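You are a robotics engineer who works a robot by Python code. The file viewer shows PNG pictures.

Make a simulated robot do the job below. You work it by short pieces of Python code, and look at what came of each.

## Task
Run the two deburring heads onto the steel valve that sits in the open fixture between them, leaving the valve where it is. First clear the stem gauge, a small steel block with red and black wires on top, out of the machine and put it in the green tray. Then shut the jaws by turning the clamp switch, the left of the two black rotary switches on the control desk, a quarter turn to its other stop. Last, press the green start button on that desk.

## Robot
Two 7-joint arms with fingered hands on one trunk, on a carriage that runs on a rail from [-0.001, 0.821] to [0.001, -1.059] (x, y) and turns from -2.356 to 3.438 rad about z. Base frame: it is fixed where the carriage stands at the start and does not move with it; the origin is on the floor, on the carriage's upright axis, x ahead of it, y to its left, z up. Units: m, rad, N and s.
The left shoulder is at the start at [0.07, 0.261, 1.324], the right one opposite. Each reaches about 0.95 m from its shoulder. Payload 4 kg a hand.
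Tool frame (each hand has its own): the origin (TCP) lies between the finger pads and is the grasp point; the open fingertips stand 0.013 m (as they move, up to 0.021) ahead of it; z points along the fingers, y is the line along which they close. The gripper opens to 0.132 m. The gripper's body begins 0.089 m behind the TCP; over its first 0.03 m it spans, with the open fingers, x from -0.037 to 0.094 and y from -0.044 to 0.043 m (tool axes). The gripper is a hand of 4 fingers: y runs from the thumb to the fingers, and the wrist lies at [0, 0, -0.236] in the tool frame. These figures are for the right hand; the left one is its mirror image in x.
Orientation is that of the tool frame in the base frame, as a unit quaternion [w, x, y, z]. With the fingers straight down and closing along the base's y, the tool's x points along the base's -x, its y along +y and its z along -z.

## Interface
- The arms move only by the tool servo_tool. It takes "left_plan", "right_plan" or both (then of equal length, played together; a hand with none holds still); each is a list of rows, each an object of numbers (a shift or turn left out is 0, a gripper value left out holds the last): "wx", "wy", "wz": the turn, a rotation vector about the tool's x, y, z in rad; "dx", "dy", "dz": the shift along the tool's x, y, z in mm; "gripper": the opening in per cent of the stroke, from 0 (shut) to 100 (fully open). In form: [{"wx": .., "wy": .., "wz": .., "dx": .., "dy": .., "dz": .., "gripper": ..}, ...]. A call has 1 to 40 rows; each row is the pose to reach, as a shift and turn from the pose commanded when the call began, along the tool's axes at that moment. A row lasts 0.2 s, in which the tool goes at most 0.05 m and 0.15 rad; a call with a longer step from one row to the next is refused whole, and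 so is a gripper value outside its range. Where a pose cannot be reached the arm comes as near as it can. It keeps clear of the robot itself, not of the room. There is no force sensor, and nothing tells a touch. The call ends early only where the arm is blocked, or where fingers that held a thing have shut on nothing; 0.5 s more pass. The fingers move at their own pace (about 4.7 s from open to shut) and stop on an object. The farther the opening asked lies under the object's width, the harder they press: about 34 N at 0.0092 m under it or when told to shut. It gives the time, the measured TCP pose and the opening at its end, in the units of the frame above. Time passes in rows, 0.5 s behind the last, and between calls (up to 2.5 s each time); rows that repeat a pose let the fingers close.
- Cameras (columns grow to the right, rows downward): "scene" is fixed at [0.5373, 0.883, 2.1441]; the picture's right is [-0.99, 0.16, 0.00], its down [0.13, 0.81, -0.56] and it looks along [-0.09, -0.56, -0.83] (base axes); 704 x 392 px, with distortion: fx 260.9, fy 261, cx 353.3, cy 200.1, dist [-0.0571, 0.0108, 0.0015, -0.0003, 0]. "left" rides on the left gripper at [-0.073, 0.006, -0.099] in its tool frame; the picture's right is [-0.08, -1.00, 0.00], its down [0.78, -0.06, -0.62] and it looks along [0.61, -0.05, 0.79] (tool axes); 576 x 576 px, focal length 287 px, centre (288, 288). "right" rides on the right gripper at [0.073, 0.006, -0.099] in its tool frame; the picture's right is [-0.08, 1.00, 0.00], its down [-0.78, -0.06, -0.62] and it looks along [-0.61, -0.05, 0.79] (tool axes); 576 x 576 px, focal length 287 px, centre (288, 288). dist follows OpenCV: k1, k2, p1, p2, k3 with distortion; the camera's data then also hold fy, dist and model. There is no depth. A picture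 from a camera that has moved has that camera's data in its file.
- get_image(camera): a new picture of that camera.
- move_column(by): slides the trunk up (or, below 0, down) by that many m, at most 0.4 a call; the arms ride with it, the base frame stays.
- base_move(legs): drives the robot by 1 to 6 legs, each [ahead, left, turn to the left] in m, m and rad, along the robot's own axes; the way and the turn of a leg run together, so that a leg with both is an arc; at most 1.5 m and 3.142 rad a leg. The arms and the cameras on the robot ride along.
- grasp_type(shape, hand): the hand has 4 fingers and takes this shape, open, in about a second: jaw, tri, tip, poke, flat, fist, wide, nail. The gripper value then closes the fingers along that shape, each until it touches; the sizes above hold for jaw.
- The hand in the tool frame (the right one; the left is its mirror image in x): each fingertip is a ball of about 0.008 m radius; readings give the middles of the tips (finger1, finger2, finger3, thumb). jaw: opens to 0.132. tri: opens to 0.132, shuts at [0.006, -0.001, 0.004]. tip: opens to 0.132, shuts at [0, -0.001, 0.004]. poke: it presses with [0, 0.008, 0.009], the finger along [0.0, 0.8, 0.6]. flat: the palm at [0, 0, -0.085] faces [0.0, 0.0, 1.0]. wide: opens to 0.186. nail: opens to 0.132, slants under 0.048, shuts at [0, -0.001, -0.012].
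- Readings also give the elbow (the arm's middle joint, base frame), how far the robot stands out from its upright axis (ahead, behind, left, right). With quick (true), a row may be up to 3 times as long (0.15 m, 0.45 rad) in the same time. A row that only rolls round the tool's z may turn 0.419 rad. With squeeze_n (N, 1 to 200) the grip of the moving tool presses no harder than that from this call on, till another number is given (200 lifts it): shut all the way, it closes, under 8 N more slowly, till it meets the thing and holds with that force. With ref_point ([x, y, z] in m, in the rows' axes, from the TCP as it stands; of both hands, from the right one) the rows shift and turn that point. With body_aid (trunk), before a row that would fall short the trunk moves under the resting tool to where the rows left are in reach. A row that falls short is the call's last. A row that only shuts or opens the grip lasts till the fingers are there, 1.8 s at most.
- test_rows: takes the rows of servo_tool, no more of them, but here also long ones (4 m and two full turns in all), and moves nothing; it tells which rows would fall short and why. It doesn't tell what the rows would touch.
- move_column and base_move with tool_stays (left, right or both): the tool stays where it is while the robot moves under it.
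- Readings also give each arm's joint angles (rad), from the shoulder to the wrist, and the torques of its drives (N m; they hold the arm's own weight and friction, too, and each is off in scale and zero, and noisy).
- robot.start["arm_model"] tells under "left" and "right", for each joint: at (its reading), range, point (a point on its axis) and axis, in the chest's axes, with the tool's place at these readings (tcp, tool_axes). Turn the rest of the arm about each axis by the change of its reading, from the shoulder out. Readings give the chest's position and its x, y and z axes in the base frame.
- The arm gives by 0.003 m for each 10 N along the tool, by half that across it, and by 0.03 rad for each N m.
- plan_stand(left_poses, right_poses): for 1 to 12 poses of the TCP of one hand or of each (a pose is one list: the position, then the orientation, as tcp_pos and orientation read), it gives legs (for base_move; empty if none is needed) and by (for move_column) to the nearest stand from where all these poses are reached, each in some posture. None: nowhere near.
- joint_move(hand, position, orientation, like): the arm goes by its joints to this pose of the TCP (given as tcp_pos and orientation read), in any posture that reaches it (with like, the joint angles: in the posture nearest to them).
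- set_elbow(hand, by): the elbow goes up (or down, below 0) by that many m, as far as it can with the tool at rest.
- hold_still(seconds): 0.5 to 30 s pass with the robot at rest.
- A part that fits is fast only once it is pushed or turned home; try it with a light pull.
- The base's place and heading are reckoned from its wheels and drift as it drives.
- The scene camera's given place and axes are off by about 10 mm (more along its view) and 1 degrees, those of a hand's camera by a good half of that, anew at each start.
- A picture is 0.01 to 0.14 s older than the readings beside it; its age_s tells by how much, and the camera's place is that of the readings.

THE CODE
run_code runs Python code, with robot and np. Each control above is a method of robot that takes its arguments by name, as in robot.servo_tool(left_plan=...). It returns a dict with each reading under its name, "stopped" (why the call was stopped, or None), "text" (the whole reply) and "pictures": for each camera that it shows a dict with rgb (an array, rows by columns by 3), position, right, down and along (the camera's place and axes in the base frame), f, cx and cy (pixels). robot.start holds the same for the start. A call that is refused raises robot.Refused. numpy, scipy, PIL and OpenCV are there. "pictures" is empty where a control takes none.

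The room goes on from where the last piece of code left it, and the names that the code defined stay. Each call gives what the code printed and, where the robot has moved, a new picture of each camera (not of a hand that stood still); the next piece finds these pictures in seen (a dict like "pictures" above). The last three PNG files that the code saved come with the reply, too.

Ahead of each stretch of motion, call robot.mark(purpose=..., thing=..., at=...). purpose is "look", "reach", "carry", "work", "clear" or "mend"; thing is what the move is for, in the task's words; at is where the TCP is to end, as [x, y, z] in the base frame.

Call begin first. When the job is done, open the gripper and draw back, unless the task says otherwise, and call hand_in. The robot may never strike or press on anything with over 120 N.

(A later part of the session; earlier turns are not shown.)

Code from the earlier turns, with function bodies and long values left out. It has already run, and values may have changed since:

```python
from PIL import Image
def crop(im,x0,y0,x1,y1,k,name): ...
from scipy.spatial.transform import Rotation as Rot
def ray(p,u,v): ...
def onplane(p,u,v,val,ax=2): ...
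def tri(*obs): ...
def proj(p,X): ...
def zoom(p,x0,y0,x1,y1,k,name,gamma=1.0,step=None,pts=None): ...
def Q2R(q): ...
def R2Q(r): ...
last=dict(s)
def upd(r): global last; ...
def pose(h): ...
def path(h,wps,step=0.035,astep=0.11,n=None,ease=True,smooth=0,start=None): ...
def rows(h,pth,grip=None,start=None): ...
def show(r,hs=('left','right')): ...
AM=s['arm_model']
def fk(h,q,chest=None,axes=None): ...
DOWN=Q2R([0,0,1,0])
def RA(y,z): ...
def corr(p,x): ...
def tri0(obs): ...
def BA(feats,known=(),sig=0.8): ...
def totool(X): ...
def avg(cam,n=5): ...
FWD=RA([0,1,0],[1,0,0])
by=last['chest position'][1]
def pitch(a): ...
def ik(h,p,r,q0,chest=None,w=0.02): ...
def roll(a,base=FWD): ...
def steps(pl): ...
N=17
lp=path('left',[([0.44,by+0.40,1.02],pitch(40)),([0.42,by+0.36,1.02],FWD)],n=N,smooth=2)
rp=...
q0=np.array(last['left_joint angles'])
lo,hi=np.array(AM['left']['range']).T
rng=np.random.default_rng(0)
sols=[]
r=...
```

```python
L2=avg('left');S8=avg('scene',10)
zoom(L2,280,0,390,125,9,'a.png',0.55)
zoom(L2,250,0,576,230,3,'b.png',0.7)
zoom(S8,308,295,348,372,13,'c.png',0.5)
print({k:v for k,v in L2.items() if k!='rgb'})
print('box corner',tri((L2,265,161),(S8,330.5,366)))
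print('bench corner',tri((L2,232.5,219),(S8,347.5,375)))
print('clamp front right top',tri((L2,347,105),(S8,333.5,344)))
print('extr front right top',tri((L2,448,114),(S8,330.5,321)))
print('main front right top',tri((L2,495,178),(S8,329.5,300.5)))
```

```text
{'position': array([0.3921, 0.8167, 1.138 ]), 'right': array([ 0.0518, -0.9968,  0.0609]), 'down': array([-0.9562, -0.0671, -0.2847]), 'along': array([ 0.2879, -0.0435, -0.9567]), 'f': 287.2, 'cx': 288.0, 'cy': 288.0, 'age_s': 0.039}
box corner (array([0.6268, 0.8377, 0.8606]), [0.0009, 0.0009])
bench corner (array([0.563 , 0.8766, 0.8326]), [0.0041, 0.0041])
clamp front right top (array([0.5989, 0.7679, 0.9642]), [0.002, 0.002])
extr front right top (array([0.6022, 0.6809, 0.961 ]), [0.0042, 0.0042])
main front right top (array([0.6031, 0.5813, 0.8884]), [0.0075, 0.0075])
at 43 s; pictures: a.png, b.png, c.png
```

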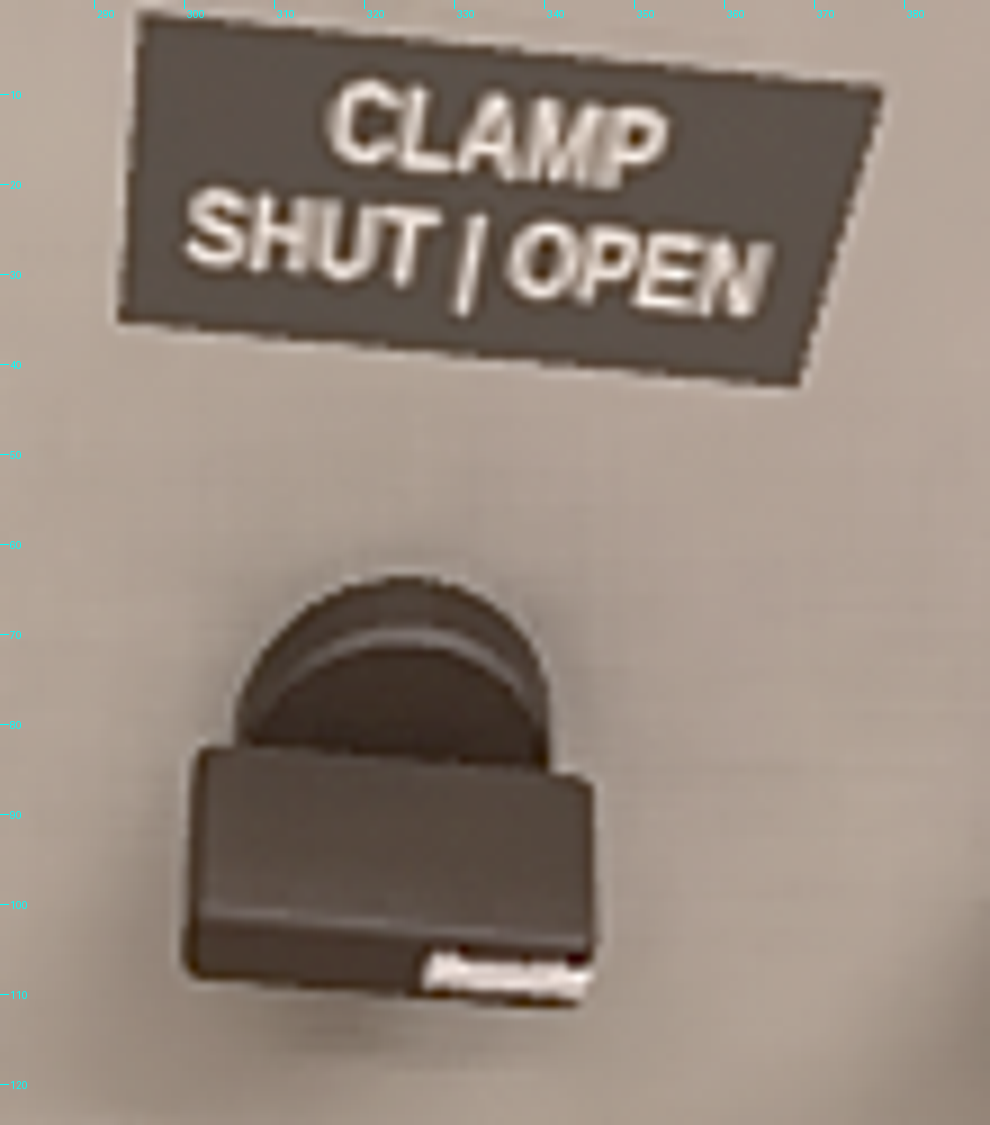

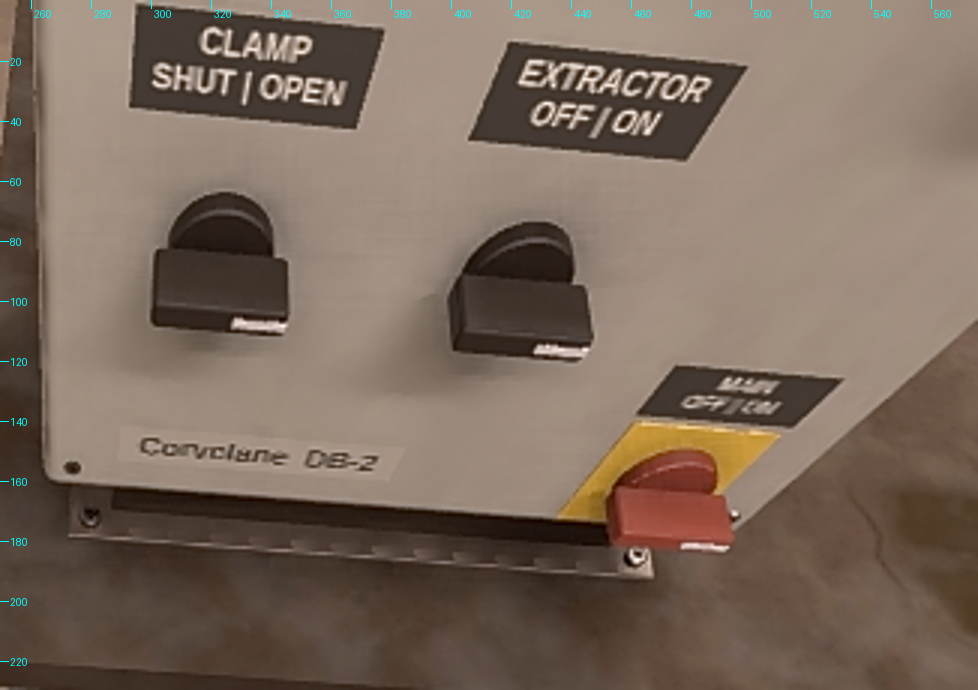

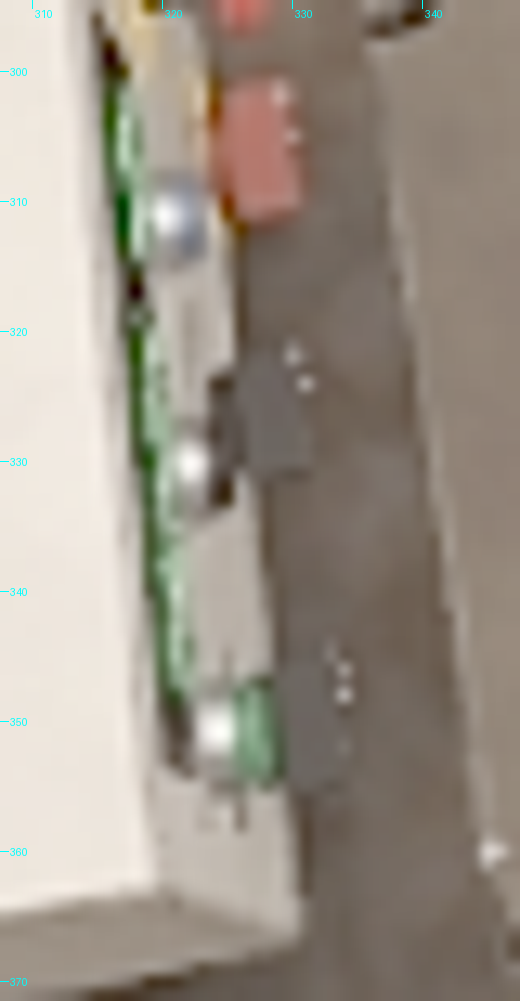

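```python
print('bench corner',onplane(L2,232.5,219,.8))
q0=np.array(last['left_joint angles'])
PRE=np.array([0.52,0.785,0.95])
t=robot.test_rows(left_plan=rows('left',path('left',[(PRE,roll(-90))])));print(t['text'])
sols=[]
for a in(-90,90):
  for i in range(60):
    q,e=ik('left',PRE,roll(a),q0+rng.normal(0,1.0,7),w=0.003)
    if e<2e-3: sols.append((a,q))
sols.sort(key=lambda s_:np.linalg.norm(s_[1]-q0))
for a,q in sols[:25]:
    tr=np.array([fk('left',q0+(q-q0)*f)[0][-1] for f in np.linspace(0,1,21)])
    print(a,q.round(2),'d',np.linalg.norm(q-q0).round(2),'m',np.minimum(q-lo,hi-q).min().round(2),fk('left',q)[0][3].round(2),tr.min(0).round(2),tr.max(0).round(2))
```

```text
bench corner [0.58272395 0.87875487 0.8       ]
left hand would fall short: row 2, 3, 4, 5, 6, 7, 8, 9, 10, 11, 12, 13, 14, 15, 16, 17, 18, 19 (row 2: joint 3, 4, 5 at its end (1 is at the shoulder); short by 0.004 m and 0.035 rad; another posture of the arm reaches the last pose; with body_aid the robot looks for a place from which the rows are in reach)
left fingertips at the last pose, as now bent (base frame): [[0.526, 0.807, 0.895], [0.526, 0.784, 0.895], [0.527, 0.761, 0.895], [0.526, 0.784, 1.002]]
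-90 [ 0.92  1.1  -2.15  1.79 -1.14 -1.39 -0.61] d 3.28 m 0.42 [0.21 1.   1.19] [0.39 0.66 0.95] [0.52 0.81 1.02]
-90 [ 0.88  1.11 -2.09  1.79 -1.16 -1.37 -0.62] d 3.28 m 0.48 [0.2  1.   1.19] [0.39 0.66 0.95] [0.52 0.81 1.02]
-90 [ 0.87  1.11 -2.09  1.79 -1.16 -1.37 -0.62] d 3.28 m 0.48 [0.2  1.   1.19] [0.39 0.66 0.95] [0.52 0.81 1.02]
-90 [ 0.94  1.09 -2.18  1.79 -1.13 -1.4  -0.61] d 3.28 m 0.39 [0.22 1.   1.19] [0.39 0.66 0.95] [0.52 0.81 1.02]
-90 [ 0.99  1.08 -2.25  1.79 -1.11 -1.43 -0.59] d 3.28 m 0.32 [0.22 1.   1.2 ] [0.39 0.66 0.95] [0.52 0.81 1.02]
-90 [ 0.78  1.12 -1.96  1.79 -1.19 -1.32 -0.65] d 3.29 m 0.61 [0.19 1.   1.18] [0.4  0.67 0.95] [0.52 0.81 1.02]
-90 [ 0.77  1.13 -1.95  1.79 -1.19 -1.32 -0.65] d 3.29 m 0.61 [0.19 1.   1.18] [0.4  0.67 0.95] [0.52 0.81 1.02]
-90 [ 0.77  1.13 -1.95  1.79 -1.19 -1.32 -0.65] d 3.29 m 0.62 [0.19 1.   1.18] [0.4  0.67 0.95] [0.52 0.81 1.02]
-90 [ 0.76  1.13 -1.93  1.79 -1.19 -1.31 -0.65] d 3.29 m 0.64 [0.19 1.   1.18] [0.4  0.67 0.95] [0.52 0.81 1.02]
-90 [ 0.75  1.13 -1.92  1.79 -1.2  -1.31 -0.65] d 3.29 m 0.65 [0.19 1.01 1.18] [0.4  0.67 0.95] [0.52 0.81 1.02]
-90 [ 1.05  1.06 -2.33  1.8  -1.09 -1.46 -0.58] d 3.3 m 0.24 [0.23 0.99 1.2 ] [0.39 0.66 0.95] [0.52 0.81 1.02]
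-90 [ 0.72  1.13 -1.89  1.79 -1.2  -1.3  -0.66] d 3.3 m 0.68 [0.18 1.01 1.18] [0.4  0.67 0.95] [0.52 0.81 1.02]
-90 [ 1.09  1.04 -2.39  1.8  -1.07 -1.49 -0.56] d 3.31 m 0.18 [0.24 0.99 1.21] [0.38 0.66 0.95] [0.52 0.81 1.02]
-90 [ 1.12  1.03 -2.44  1.8  -1.05 -1.51 -0.55] d 3.33 m 0.13 [0.25 0.99 1.21] [0.38 0.65 0.95] [0.52 0.81 1.02]
-90 [ 1.16  1.   -2.5   1.8  -1.03 -1.54 -0.53] d 3.35 m 0.07 [0.26 0.99 1.21] [0.38 0.65 0.95] [0.52 0.81 1.02]
-90 [ 1.17  1.   -2.51  1.8  -1.03 -1.55 -0.53] d 3.36 m 0.05 [0.26 0.98 1.22] [0.38 0.65 0.95] [0.52 0.81 1.02]
-90 [ 0.54  1.14 -1.65  1.78 -1.26 -1.22 -0.69] d 3.36 m 0.73 [0.16 1.01 1.16] [0.4  0.67 0.95] [0.52 0.81 1.02]
-90 [ 1.2   0.98 -2.55  1.8  -1.01 -1.56 -0.52] d 3.37 m 0.02 [0.26 0.98 1.22] [0.38 0.65 0.95] [0.52 0.81 1.02]
-90 [ 1.21  0.98 -2.56  1.81 -1.   -1.57 -0.51] d 3.38 m 0.0 [0.27 0.98 1.22] [0.38 0.65 0.95] [0.52 0.81 1.02]
-90 [-0.43  0.42  0.15  1.89 -2.69 -0.08 -0.  ] d 4.16 m 0.17 [-0.04  0.84  1.  ] [0.43 0.52 0.95] [0.58 0.82 1.08]
-90 [-0.43  0.42  0.15  1.9  -2.74 -0.06  0.05] d 4.16 m 0.12 [-0.04  0.84  1.  ] [0.43 0.52 0.95] [0.58 0.82 1.09]
-90 [-0.43  0.41  0.17  1.93 -2.86 -0.04  0.16] d 4.18 m 0.0 [-0.05  0.83  1.  ] [0.43 0.52 0.95] [0.58 0.82 1.09]
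-90 [-0.43  0.41  0.17  1.93 -2.86 -0.04  0.16] d 4.18 m 0.0 [-0.05  0.83  1.  ] [0.43 0.52 0.95] [0.58 0.82 1.09]
-90 [-0.43  0.41  0.17  1.93 -2.86 -0.04  0.16] d 4.18 m 0.0 [-0.05  0.83  1.  ] [0.43 0.52 0.95] [0.58 0.82 1.09]
-90 [-0.43  0.41  0.17  1.93 -2.86 -0.04  0.16] d 4.18 m 0.0 [-0.05  0.83  1.  ] [0.43 0.52 0.95] [0.58 0.82 1.09]
at 43 s; pictures: scene
```

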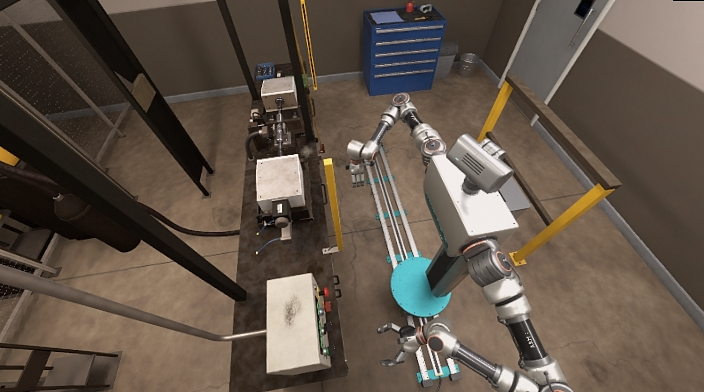

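```python
robot.mark(purpose='reach',thing='clamp switch',at=[0.52,0.785,0.95])
r=upd(robot.joint_move(hand='left',position=PRE.tolist(),orientation=R2Q(roll(-90)),like=[0.77,1.13,-1.95,1.79,-1.19,-1.32,-0.65]));show(r,['left'])
```

```text
stopped None t 47.1 base [0.0012, 0.4209, -0.0] chest [-0.0008, 0.4215, 1.3243] out [0.537, 0.218, 0.661, 1.69]
left tcp_pos=[0.5213, 0.7844, 0.9504] orientation=[-0.5, 0.501, -0.5, 0.499] width=0.0888 elbow=[0.1834, 1.0073, 1.1804] joint angles=[0.717, 1.129, -1.878, 1.787, -1.203, -1.299, -0.661] joint torques=[8.7, 9.54, 7.05, 2.9, -0.79, -0.55, -0.22]
at 47 s; pictures: scene, left
```

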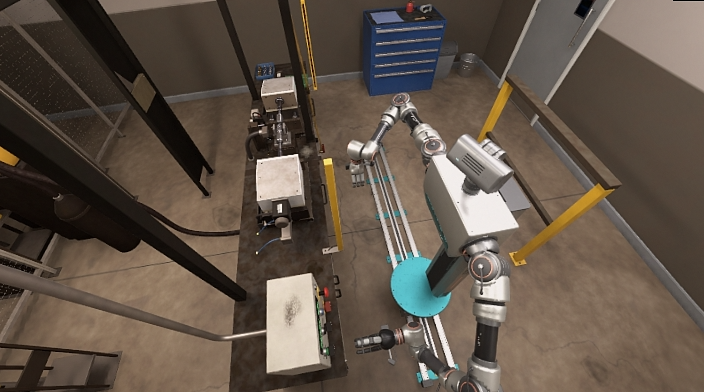

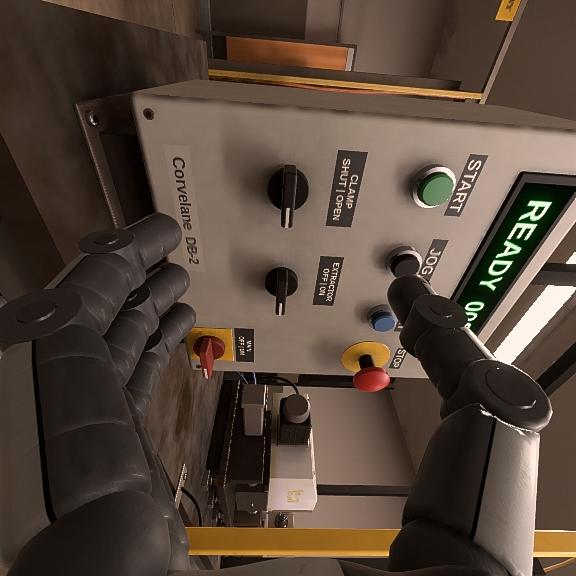

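```python
L3=avg('left')
zoom(L3,255,140,375,240,9,'a.png',0.5)
zoom(L3,60,90,270,390,4,'b.png',0.6)
zoom(L3,255,140,505,340,4,'c.png',0.6)
p,rr=pose('left');tipsL3=[p+rr.apply(t) for t in last['left_fingertips']];print([proj(L3,t).round(1) for t in tipsL3])
```

```text
[array([158. , 213.7]), array([170.1, 261.6]), array([176. , 304.2]), array([409.3, 279.7])]
at 47 s; pictures: a.png, b.png, c.png
```

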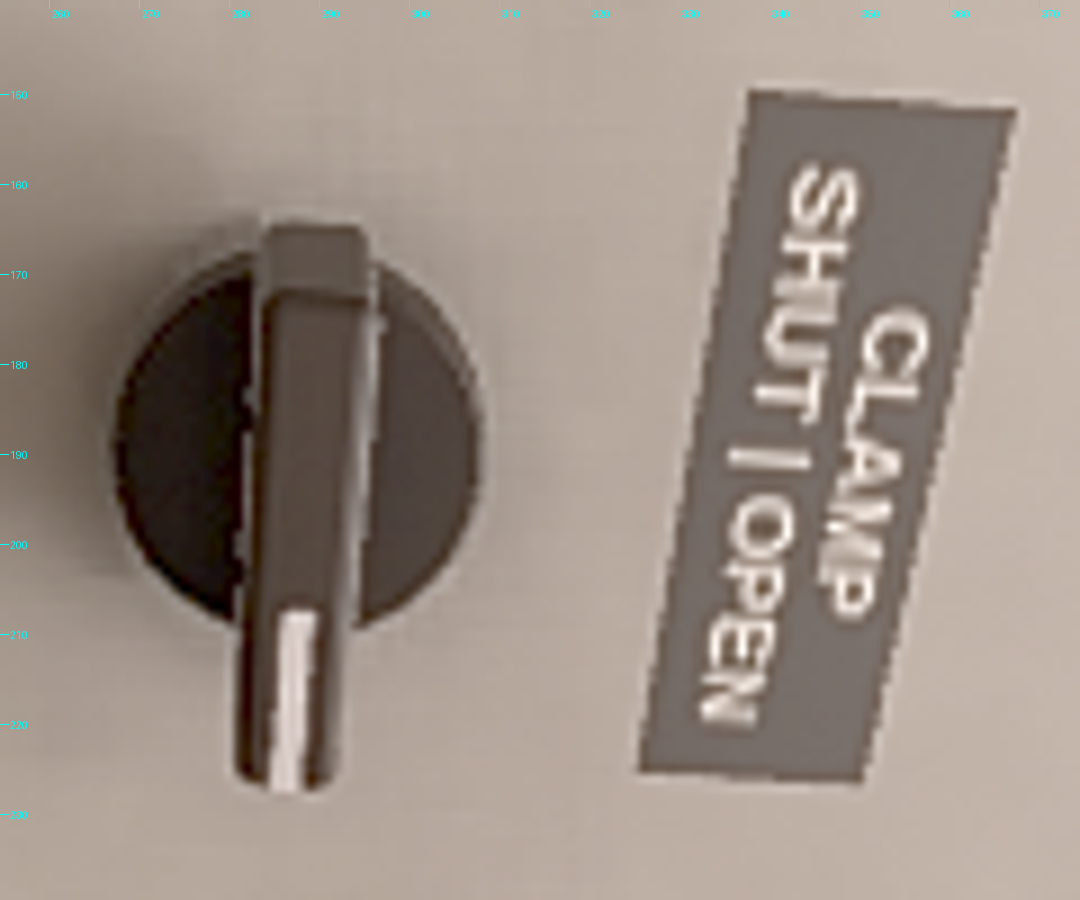

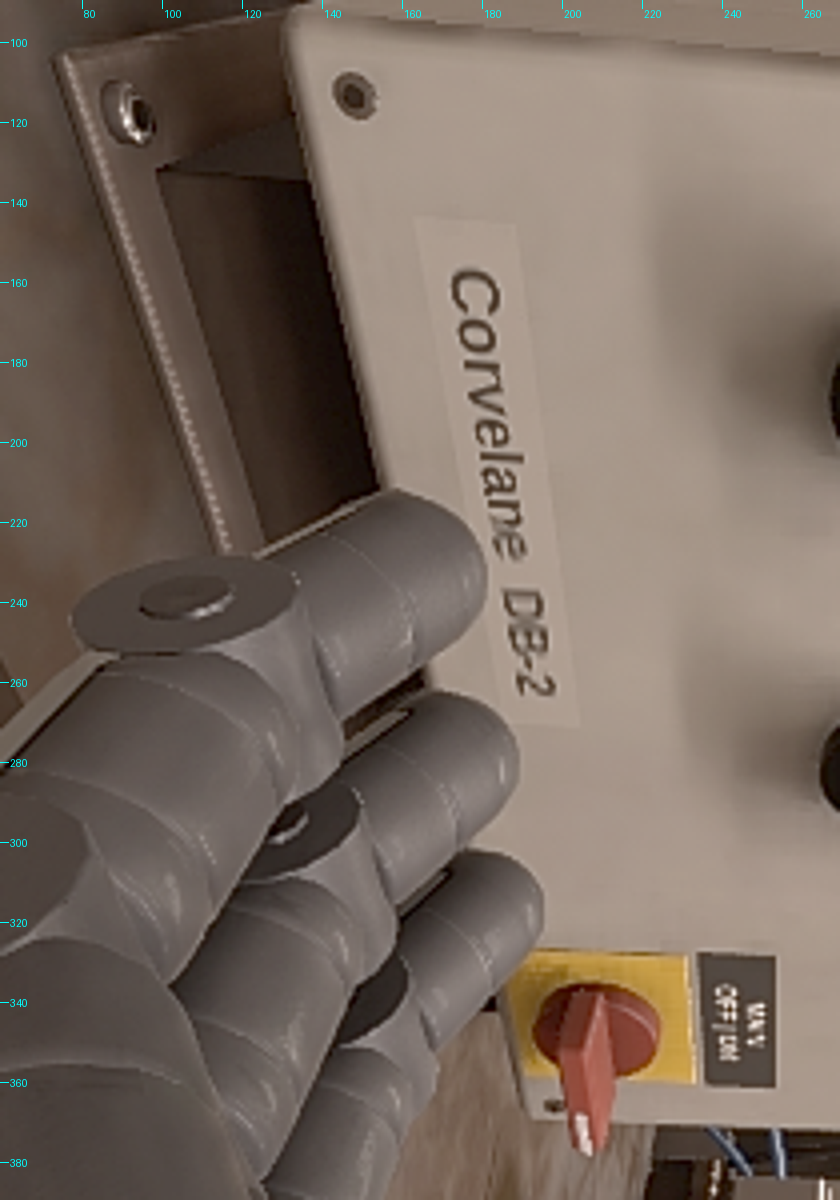

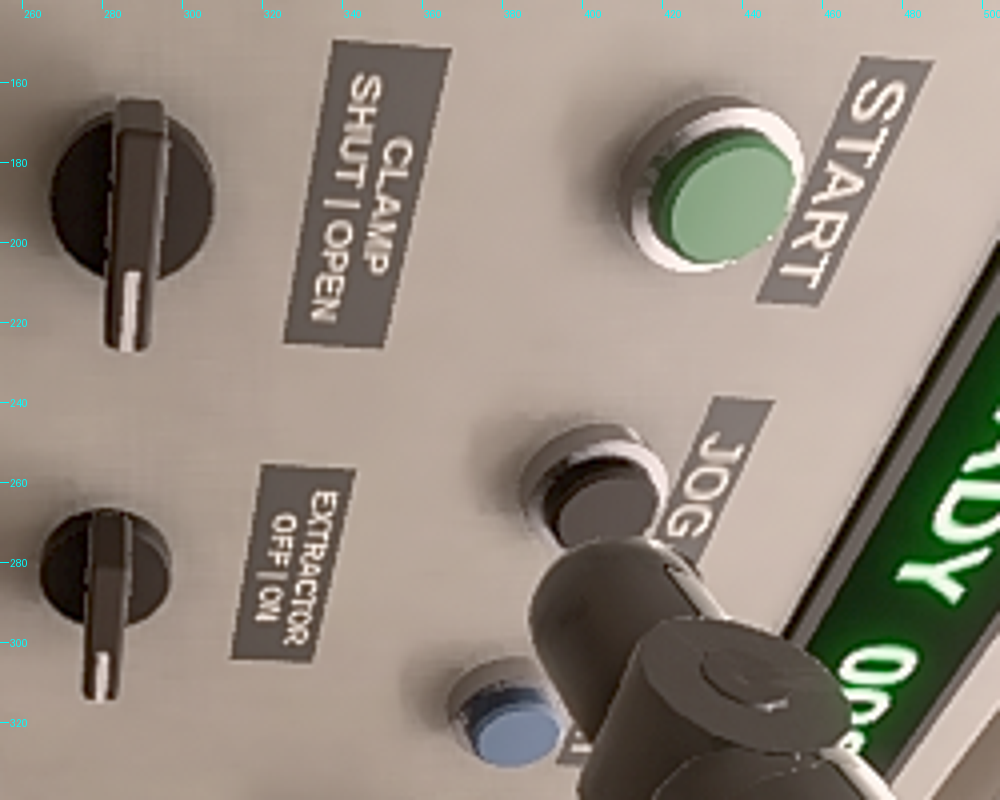

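```python
names=['lab TL','lab TR','lab BR','lab BL','ex TL','ex TR','ex BR','ex BL','screw','main TL','main TR','main BR','main BL','ptr in','ptr out','bar front top left','bar back top left','plate corner','screw2','ex ptr out']
fl=[[(L2,295.2,0.7),(L3,366.6,151.7)],[(L2,377.7,9.5),(L3,349.2,226.5)],[(L2,368.2,42.6),(L3,324.2,225.1)],[(L2,292.6,35.2),(L3,336.8,149.3)],
[(L2,419,13.5),(L3,343,256.7)],[(L2,498.8,21.8),(L3,332,305)],[(L2,478.7,53),(L3,312,304)],[(L2,405.5,46),(L3,319.7,255.3)],
[(L2,273.7,155.5),(L3,148,113.5)],[(L2,475,121.3),(L3,253.3,328.5)],[(L2,530.8,126),(L3,253.3,361.3)],[(L2,514,142),(L3,235.5,360.5)],[(L2,461.5,137.3),(L3,233.7,327.7)],
[(L2,326.8,106.8),(L3,286.5,207.3)],[(L2,344.8,108.3),(L3,284.8,227.5)],[(L2,300,101),(L3,294.7,172.7)],[(L2,301,82.3),(L3,294.5,164.7)],[(L2,272.3,177.7),(L3,73.5,103)],[(L2,494.5,171),(L3,198,365.5)],[(L2,445,117),(L3,279.5,314.3)]]
kl=[(L3,u,v,t,3) for (u,v),t in zip([(159,234),(171,280),(180,317),(407,294)],tipsL3)]
xl,XL,f=BA(fl,kl);print(xl.round(4))
for n,x in zip(names,XL):print(n,x.round(4))
print(f.round(1))
d3=corr(L3,xl);d2=corr(L2,xl)
px=XL[:4,0].mean()
print('collar centre',onplane(d3,286.5,190,px-0.008,0))
for h in(.012,.016,.02):print('green',onplane(d3,437.5,190,px-h,0))
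```

```text
[-0.001  -0.0071 -0.0001 -0.0039  0.0013  0.0093]
lab TL [0.6489 0.816  1.0044]
lab TR [0.6494 0.7568 1.004 ]
lab BR [0.6495 0.7566 0.9825]
lab BL [0.6493 0.8161 0.9827]
ex TL [0.6489 0.7269 1.0043]
ex TR [0.6491 0.6676 1.0042]
ex BR [0.649  0.6676 0.9831]
ex BL [0.6492 0.7269 0.9829]
screw [0.6494 0.8291 0.8526]
main TL [0.6488 0.6277 0.9224]
main TR [0.6491 0.5691 0.9222]
main BR [0.6502 0.5679 0.9001]
main BL [0.6498 0.627  0.9006]
ptr in [0.6204 0.7824 0.9486]
ptr out [0.6206 0.7666 0.9485]
bar front top left [0.6201 0.8063 0.9523]
bar back top left [0.6404 0.806  0.9528]
plate corner [0.6574 0.8307 0.8005]
screw2 [0.6525 0.5519 0.8517]
ex ptr out [0.6201 0.6782 0.9492]
[-0.2 -1.4 -0.  -0.4  0.1  0.9 -0.5 -0.1 -0.2  0.4 -0.1 -0.1 -0.   0.1
 -0.1 -0.1 -0.1  0.2 -0.3 -0.1 -0.1  0.2 -0.  -0.  -0.   0.1 -0.  -0.
 -0.   0.  -0.1 -0.1 -0.1  0.2 -0.  -0.  -0.   0.  -0.2 -0.1 -0.   0.1
  0.   0.1  0.  -0.1  0.1  0.1  0.  -0.1  0.1  0.1  0.  -0.1  0.3  0.4
  0.1 -0.4  0.3  0.2  0.1 -0.3  0.3  0.2  0.1 -0.3 -0.1 -0.1 -0.   0.1
  0.1  0.   0.  -0.1  0.1  0.   0.  -0.   0.1  0.2  0.1 -0.3 -0.1 -0.1
 -0.1  0.2  0.2 -0.7  0.3 -0.8 -0.7  0.6  1.3 -0.3]
collar centre [0.64125901 0.78717559 0.94832916]
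green [0.63725901 0.79633561 1.06023476]
green [0.63325901 0.79759499 1.05800612]
green [0.62925901 0.79885438 1.05577748]
at 47 s; pictures: none, as the robot has not moved
```

```python
AX=np.array([0.624,0.7865,0.9485])
G=np.array([0.624,0.7935,0.9475])
pth=path('left',[([0.602,G[1],G[2]],roll(-90))],n=9)
ex=[(G,roll(-90))]+[(AX+Rot.from_rotvec([np.radians(a),0,0]).apply(G-AX),roll(-90+a)) for a in(-25,-50,-75,-97)]
t=robot.test_rows(left_plan=rows('left',pth+ex));print(t['text'])
if 'every row is in reach' in t:
    robot.mark(purpose='reach',thing='clamp switch',at=G.tolist())
    r=upd(robot.servo_tool(left_plan=rows('left',pth,grip=np.linspace(62,22,9))));show(r,['left'])
    L4=avg('left');d4=corr(L4,xl);p,rr=pose('left');tips=[p+rr.apply(t) for t in last['left_fingertips']];print(np.round(tips,4))
    zoom(L4,190,150,400,360,5,'a.png',0.5,pts=[proj(d4,t) for t in list(XL)+tips])
```

```text
every row is in reach
left fingertips at the last pose, as now bent (base frame): [[0.628, 0.73, 0.925], [0.628, 0.732, 0.948], [0.628, 0.735, 0.971], [0.627, 0.839, 0.935]]
stopped None t 49.4 base [0.0012, 0.4209, -0.0] chest [-0.0009, 0.4216, 1.3243] out [0.618, 0.219, 0.643, 1.69]
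left tcp_pos=[0.6011, 0.7929, 0.9466] orientation=[0.501, -0.501, 0.499, -0.499] width=0.0337 elbow=[0.2142, 0.9913, 1.1698] joint angles=[0.789, 1.049, -1.806, 1.604, -1.154, -1.138, -0.602] joint torques=[11.56, 8.76, 8.93, 1.99, -0.3, -0.48, -0.24]
[[0.6062 0.8164 0.9221]
 [0.6063 0.7927 0.9227]
 [0.6064 0.77   0.9218]
 [0.6044 0.7925 0.9718]]
at 49 s; pictures: scene, left, a.png
```

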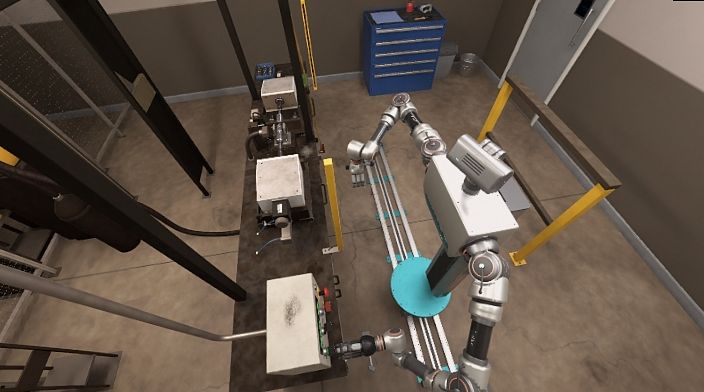

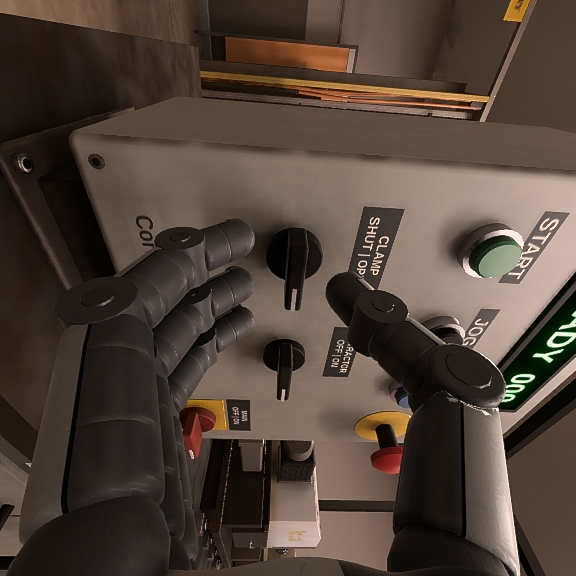

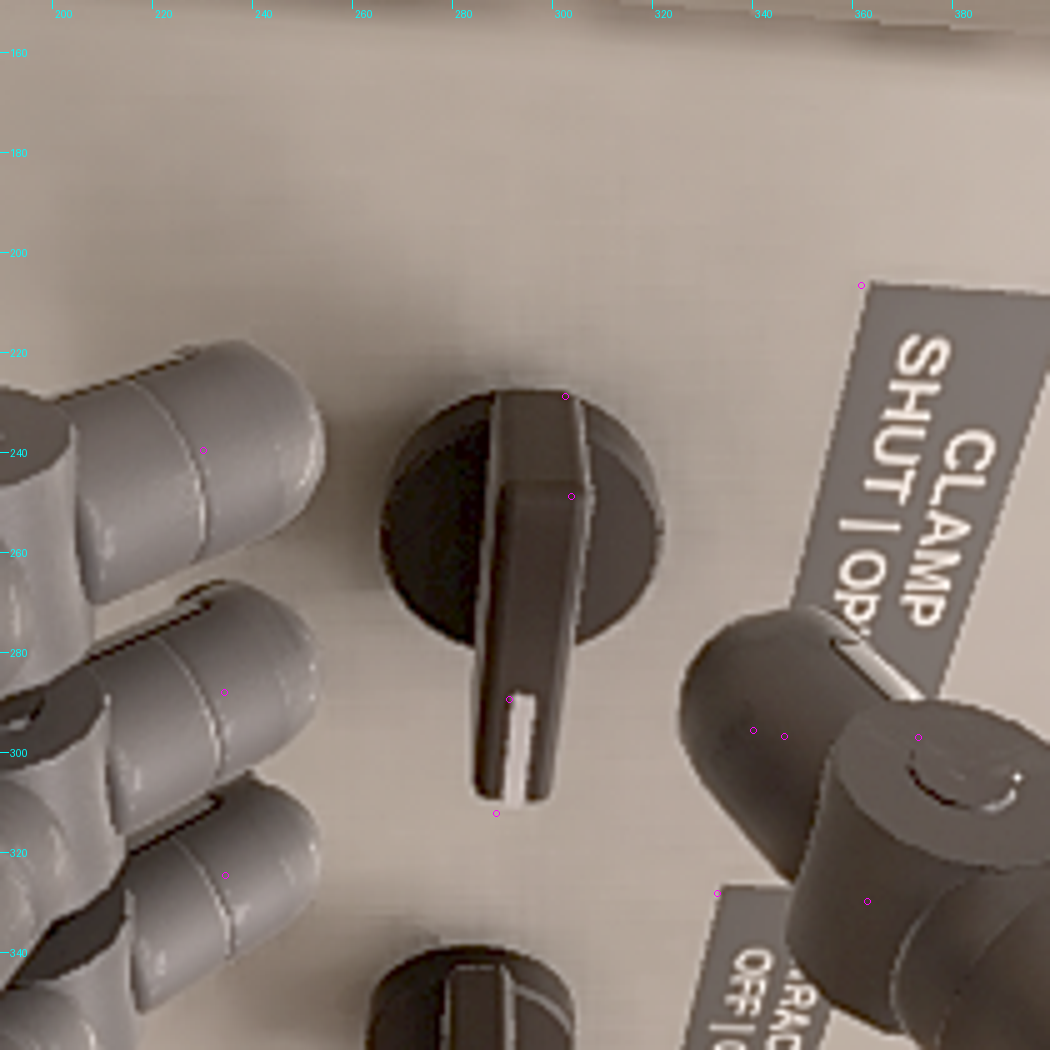

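```python
AX=np.array([0.624,0.787,0.9495]);G=np.array([0.6245,0.7935,0.9488])
pth=path('left',[(G,roll(-90))],n=4)
pl=rows('left',pth+[pth[-1]]*2,grip=[20,18,16,14,0,0])
r=upd(robot.servo_tool(left_plan=pl,squeeze_n=25));show(r,['left']);print(r['left_fingertips'])
L5=avg('left');d5=corr(L5,xl);p,rr=pose('left');tips=[p+rr.apply(t) for t in last['left_fingertips']];print(np.round(tips,4))
zoom(L5,190,170,400,380,5,'a.png',0.5,pts=[proj(d5,t) for t in list(XL)+tips])
```

```text
stopped None t 52.3 base [0.0012, 0.4209, -0.0] chest [-0.0007, 0.4216, 1.3239] out [0.643, 0.219, 0.638, 1.69]
left tcp_pos=[0.6242, 0.7937, 0.9488] orientation=[0.498, -0.499, 0.502, -0.501] width=0.0055 elbow=[0.2267, 0.9846, 1.1736] joint angles=[0.841, 1.025, -1.827, 1.559, -1.136, -1.094, -0.581] joint torques=[12.72, 8.09, 8.74, 1.82, -0.36, -0.53, -0.17]
[[-0.0217, -0.0038, -0.0013], [0.0, 0.01, 0.0062], [0.0232, 0.0079, 0.0049], [-0.0003, -0.0107, 0.002]]
[[0.623  0.8154 0.9526]
 [0.6304 0.7937 0.9388]
 [0.6289 0.7705 0.9409]
 [0.6262 0.794  0.9595]]
at 52 s; pictures: scene, left, a.png
```

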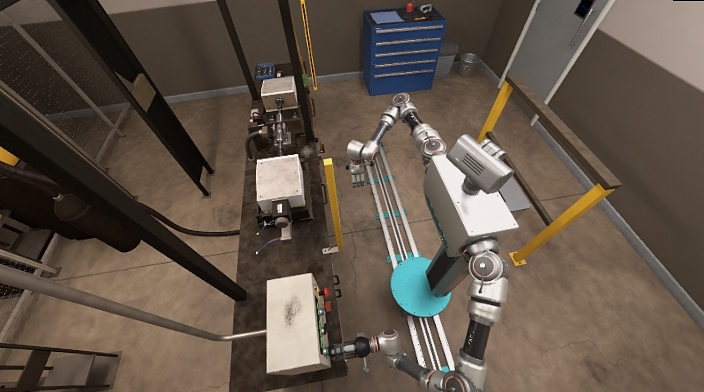

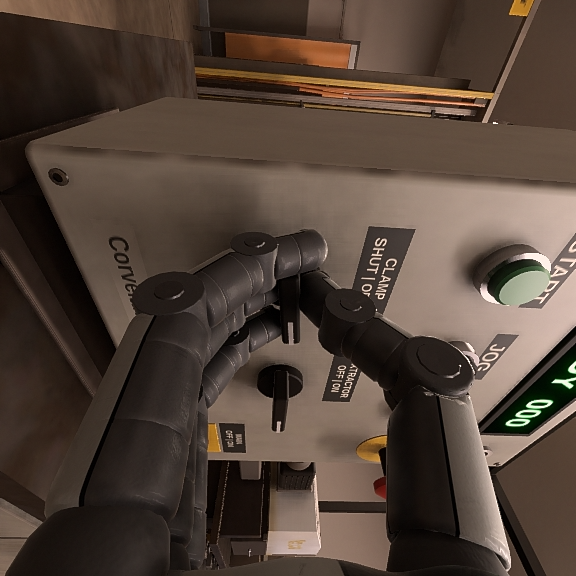

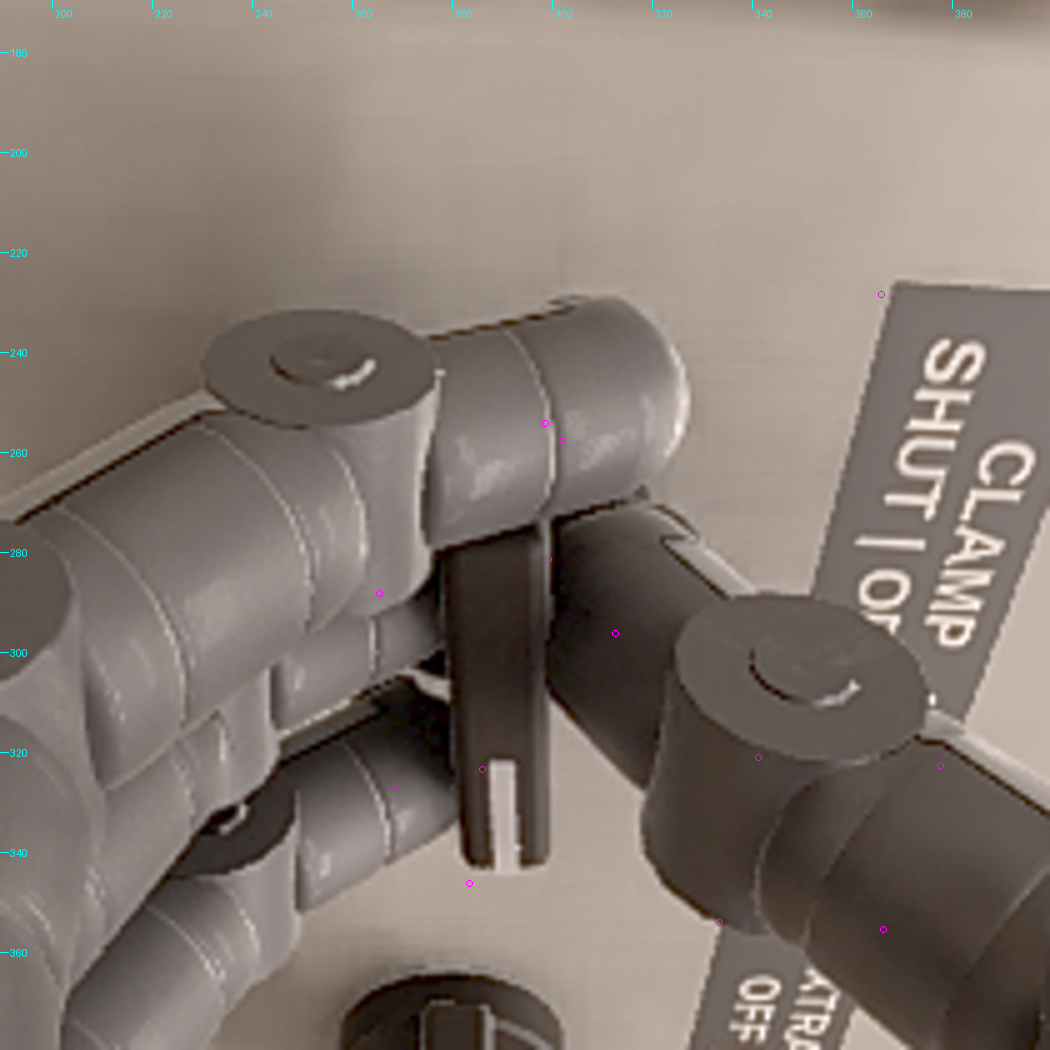

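```python
p,rr=pose('left');ref=rr.inv().apply(AX-p);ref[2]=0;print(ref)
S9=avg('scene',8)
robot.mark(purpose='work',thing='clamp switch',at=(AX+Rot.from_rotvec([-np.pi/2,0,0]).apply(p-AX)).round(4).tolist())
pl=[dict(wz=float(-np.radians(a))) for a in(4,12,22,33,44,55,65,74,81,86,89)]
r=upd(robot.servo_tool(left_plan=pl,ref_point=ref.tolist()));show(r,['left']);print(r['left_fingertips'])
L6=avg('left');d6=corr(L6,xl);p,rr=pose('left');print(np.degrees((roll(-90).inv()*rr).as_rotvec()))
zoom(L6,190,170,400,380,5,'a.png',0.5,pts=[proj(d6,[0.6205,0.787,0.9495+h]) for h in(0,.004,.02,-.02)])
```

```text
[ 0.00670108 -0.00069964  0.        ]
stopped None t 55.0 base [0.0012, 0.4209, -0.0] chest [-0.0006, 0.4216, 1.3243] out [0.642, 0.218, 0.63, 1.69]
left tcp_pos=[0.6245, 0.787, 0.9437] orientation=[-0.005, 0.706, -0.012, 0.708] width=0.0053 elbow=[0.2127, 0.9816, 1.1531] joint angles=[0.707, 1.009, -1.649, 1.536, -1.194, -1.044, 0.934] joint torques=[12.98, 9.65, 10.74, 2.82, -0.32, -1.08, -0.02]
[[-0.0217, -0.0038, -0.0013], [0.0, 0.01, 0.0062], [0.0221, 0.009, 0.0044], [-0.0003, -0.0107, 0.002]]
[ -0.31718512   0.57093322 -88.62152319]
at 55 s; pictures: scene, left, a.png
```

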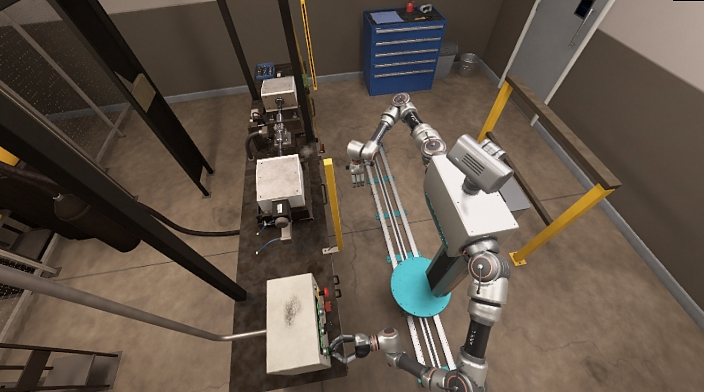

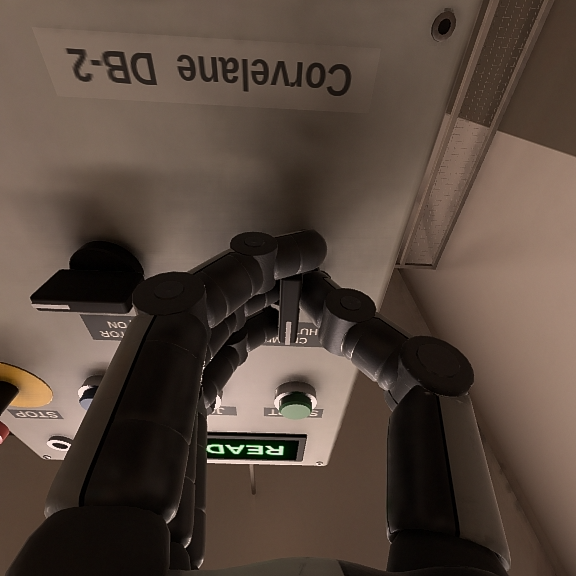

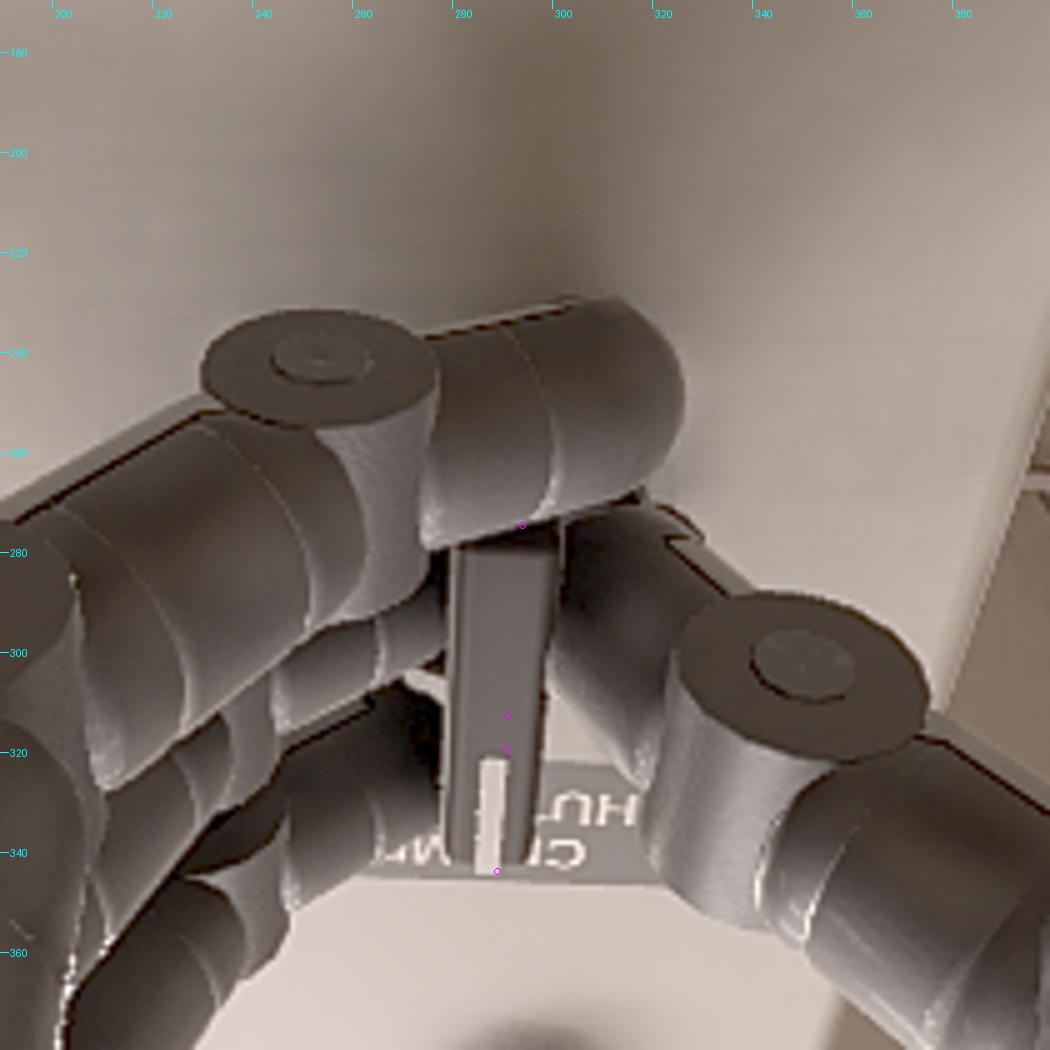

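```python
S10=avg('scene',8)
a=np.hstack([S9['rgb'][112:146,264:296],S10['rgb'][112:146,264:296]])
Image.fromarray((255*(a/255.)**.7).astype(np.uint8)).resize((64*18,34*18),Image.BICUBIC).save('a.png')
obs=[(d3,437.5,190),(d4,498,260),(d5,524,287),(d6,295,411)]
B,e=tri(*obs);print(B,e)
ims=[]
for d,u,v in obs:
    u,v=int(u),int(v);ring=[proj(d,B+[0,.0108*np.cos(t),.0108*np.sin(t)]) for t in np.linspace(0,6.28,13)]
    zoom(d,u-50,v-50,u+40,v+40,6,'t.png',0.6,pts=ring+[proj(d,B)]);ims.append(np.array(Image.open('t.png')))
Image.fromarray(np.vstack([np.hstack(ims[:2]),np.hstack(ims[2:])])).save('b.png')
import os;os.remove('t.png')
print('jog',onplane(d3,406,267,B[0],0),'estop',tri((d3,372,380),(d4,389,461)))
```

```text
[0.6375 0.7962 1.0604] [0.0001, 0.001, 0.0008, 0.0007]
jog [0.6375     0.72702092 1.05943677] estop (array([0.6217, 0.5779, 1.061 ]), [0.0019, 0.0019])
at 55 s; pictures: a.png, b.png
```

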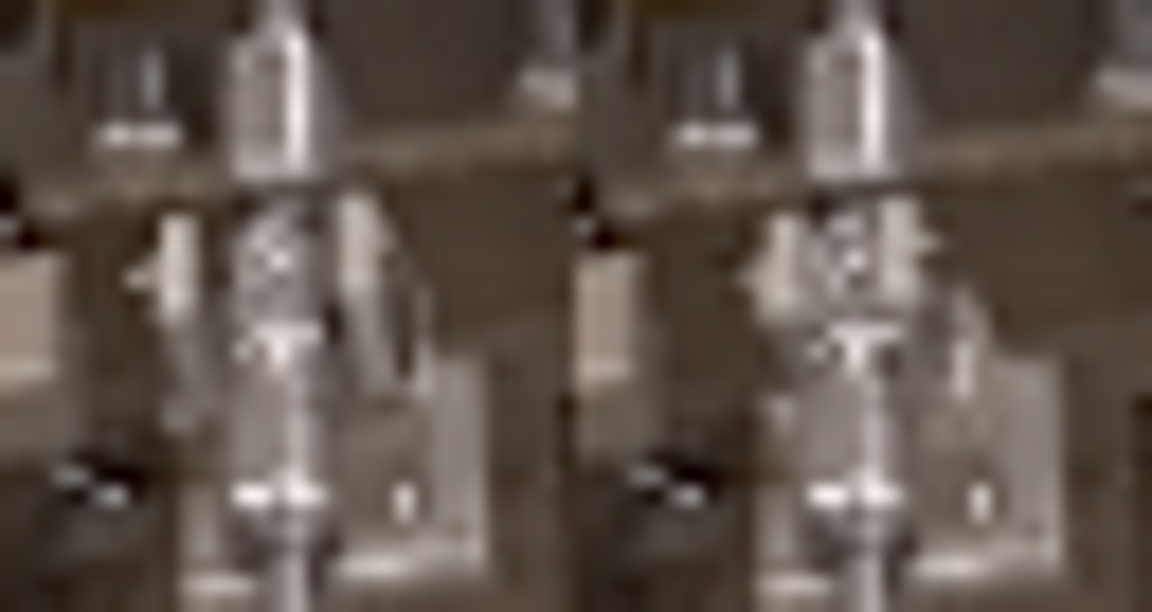

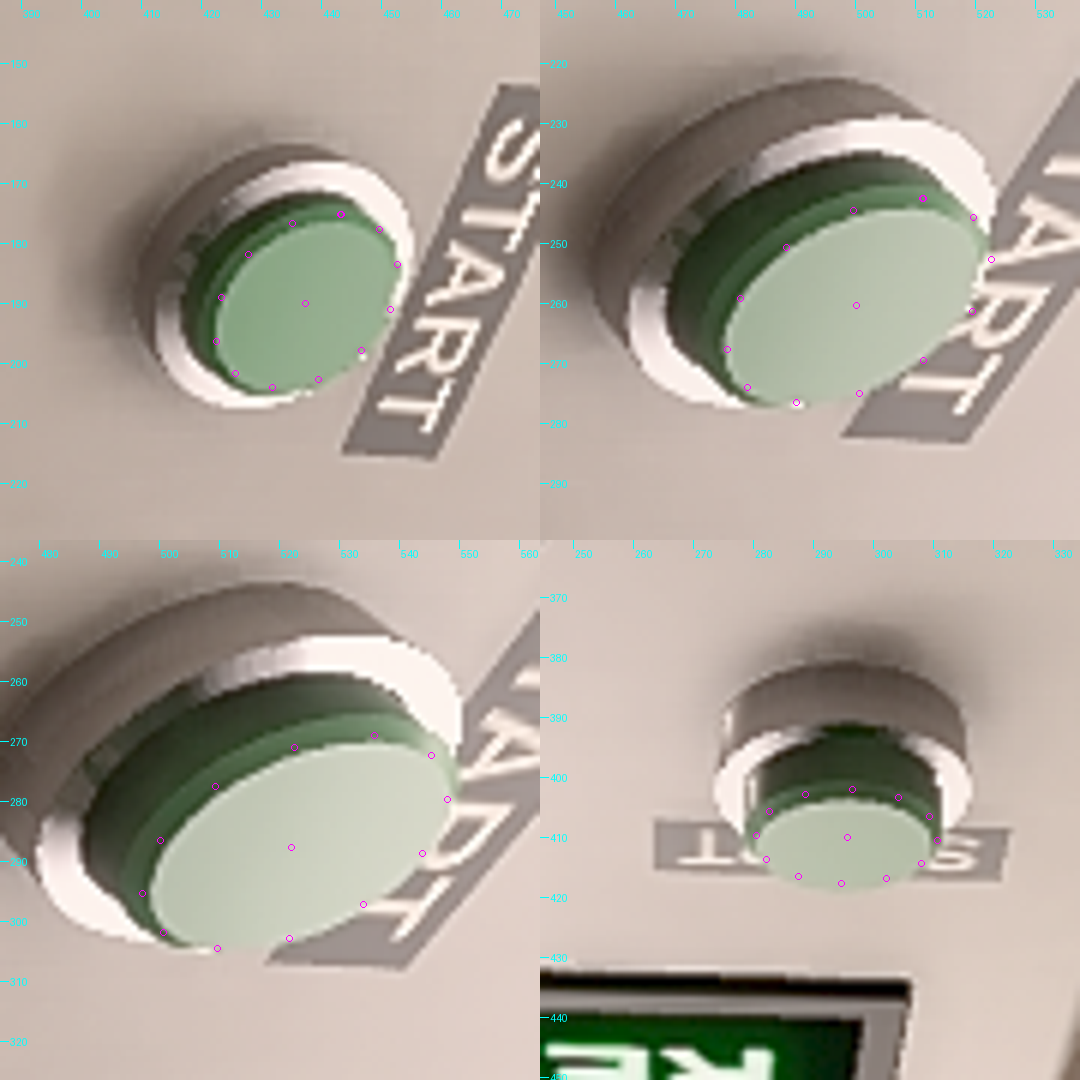

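```python
B=np.array([0.6365,0.7963,1.0605]);RB=roll(-180)
robot.mark(purpose='clear',thing='clamp switch',at=[0.585,0.787,0.945])
r=upd(robot.servo_tool(left_plan=[dict(gripper=22)]));show(r,['left']);print(r['left_fingertips'])
T=B-RB.apply([0,0.008,0.009]);print(T)
robot.mark(purpose='reach',thing='green start button',at=[0.585,float(T[1]),float(T[2])])
pth=path('left',[([0.585,0.787,0.945],None),([0.575,T[1],1.01],RB),([0.585,T[1],T[2]],RB)],step=0.025,smooth=0.8)
r=upd(robot.servo_tool(left_plan=rows('left',pth)));show(r,['left'])
r=upd(robot.grasp_type(shape='poke',hand='left'));show(r,['left']);print(r['left_fingertips'])
```

```text
stopped None t 56.4 base [0.0012, 0.4209, -0.0] chest [-0.0009, 0.4215, 1.3243] out [0.641, 0.218, 0.63, 1.69]
left tcp_pos=[0.6232, 0.7859, 0.9435] orientation=[-0.005, 0.706, -0.009, 0.708] width=0.0295 elbow=[0.2127, 0.9816, 1.1531] joint angles=[0.705, 1.009, -1.648, 1.539, -1.19, -1.047, 0.934] joint torques=[12.3, 8.22, 9.39, 1.96, -0.28, -0.5, -0.18]
[[-0.0227, 0.0211, 0.005], [-0.0005, 0.0231, 0.0054], [0.0222, 0.0224, 0.0056], [0.0001, -0.0234, 0.0026]]
[0.6275 0.8043 1.0605]
stopped None t 58.7 base [0.0012, 0.4209, -0.0] chest [-0.001, 0.4216, 1.3241] out [0.603, 0.218, 0.679, 1.69]
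left tcp_pos=[0.5865, 0.8051, 1.0607] orientation=[0.001, 0.707, -0.001, 0.707] width=0.0301 elbow=[0.1636, 1.0299, 1.2226] joint angles=[0.761, 1.276, -1.599, 1.943, -1.061, -1.016, 0.763] joint torques=[10.1, 9.9, 10.43, 2.64, -0.45, -0.48, -0.21]
stopped None t 60.3 base [0.0012, 0.4209, -0.0] chest [-0.0009, 0.4216, 1.3241] out [0.604, 0.219, 0.679, 1.69]
left tcp_pos=[0.5864, 0.8052, 1.0605] orientation=[0.001, 0.707, -0.001, 0.707] width=0.0002 elbow=[0.1636, 1.0299, 1.2226] joint angles=[0.761, 1.276, -1.599, 1.943, -1.063, -1.018, 0.763] joint torques=[9.96, 9.7, 10.14, 2.34, -0.45, -0.42, -0.17]
[[-0.0225, 0.0094, -0.0328], [0.0001, 0.0119, -0.0276], [0.0229, 0.0087, -0.032], [-0.0002, 0.0027, 0.004]]
at 60 s; pictures: scene, left
```

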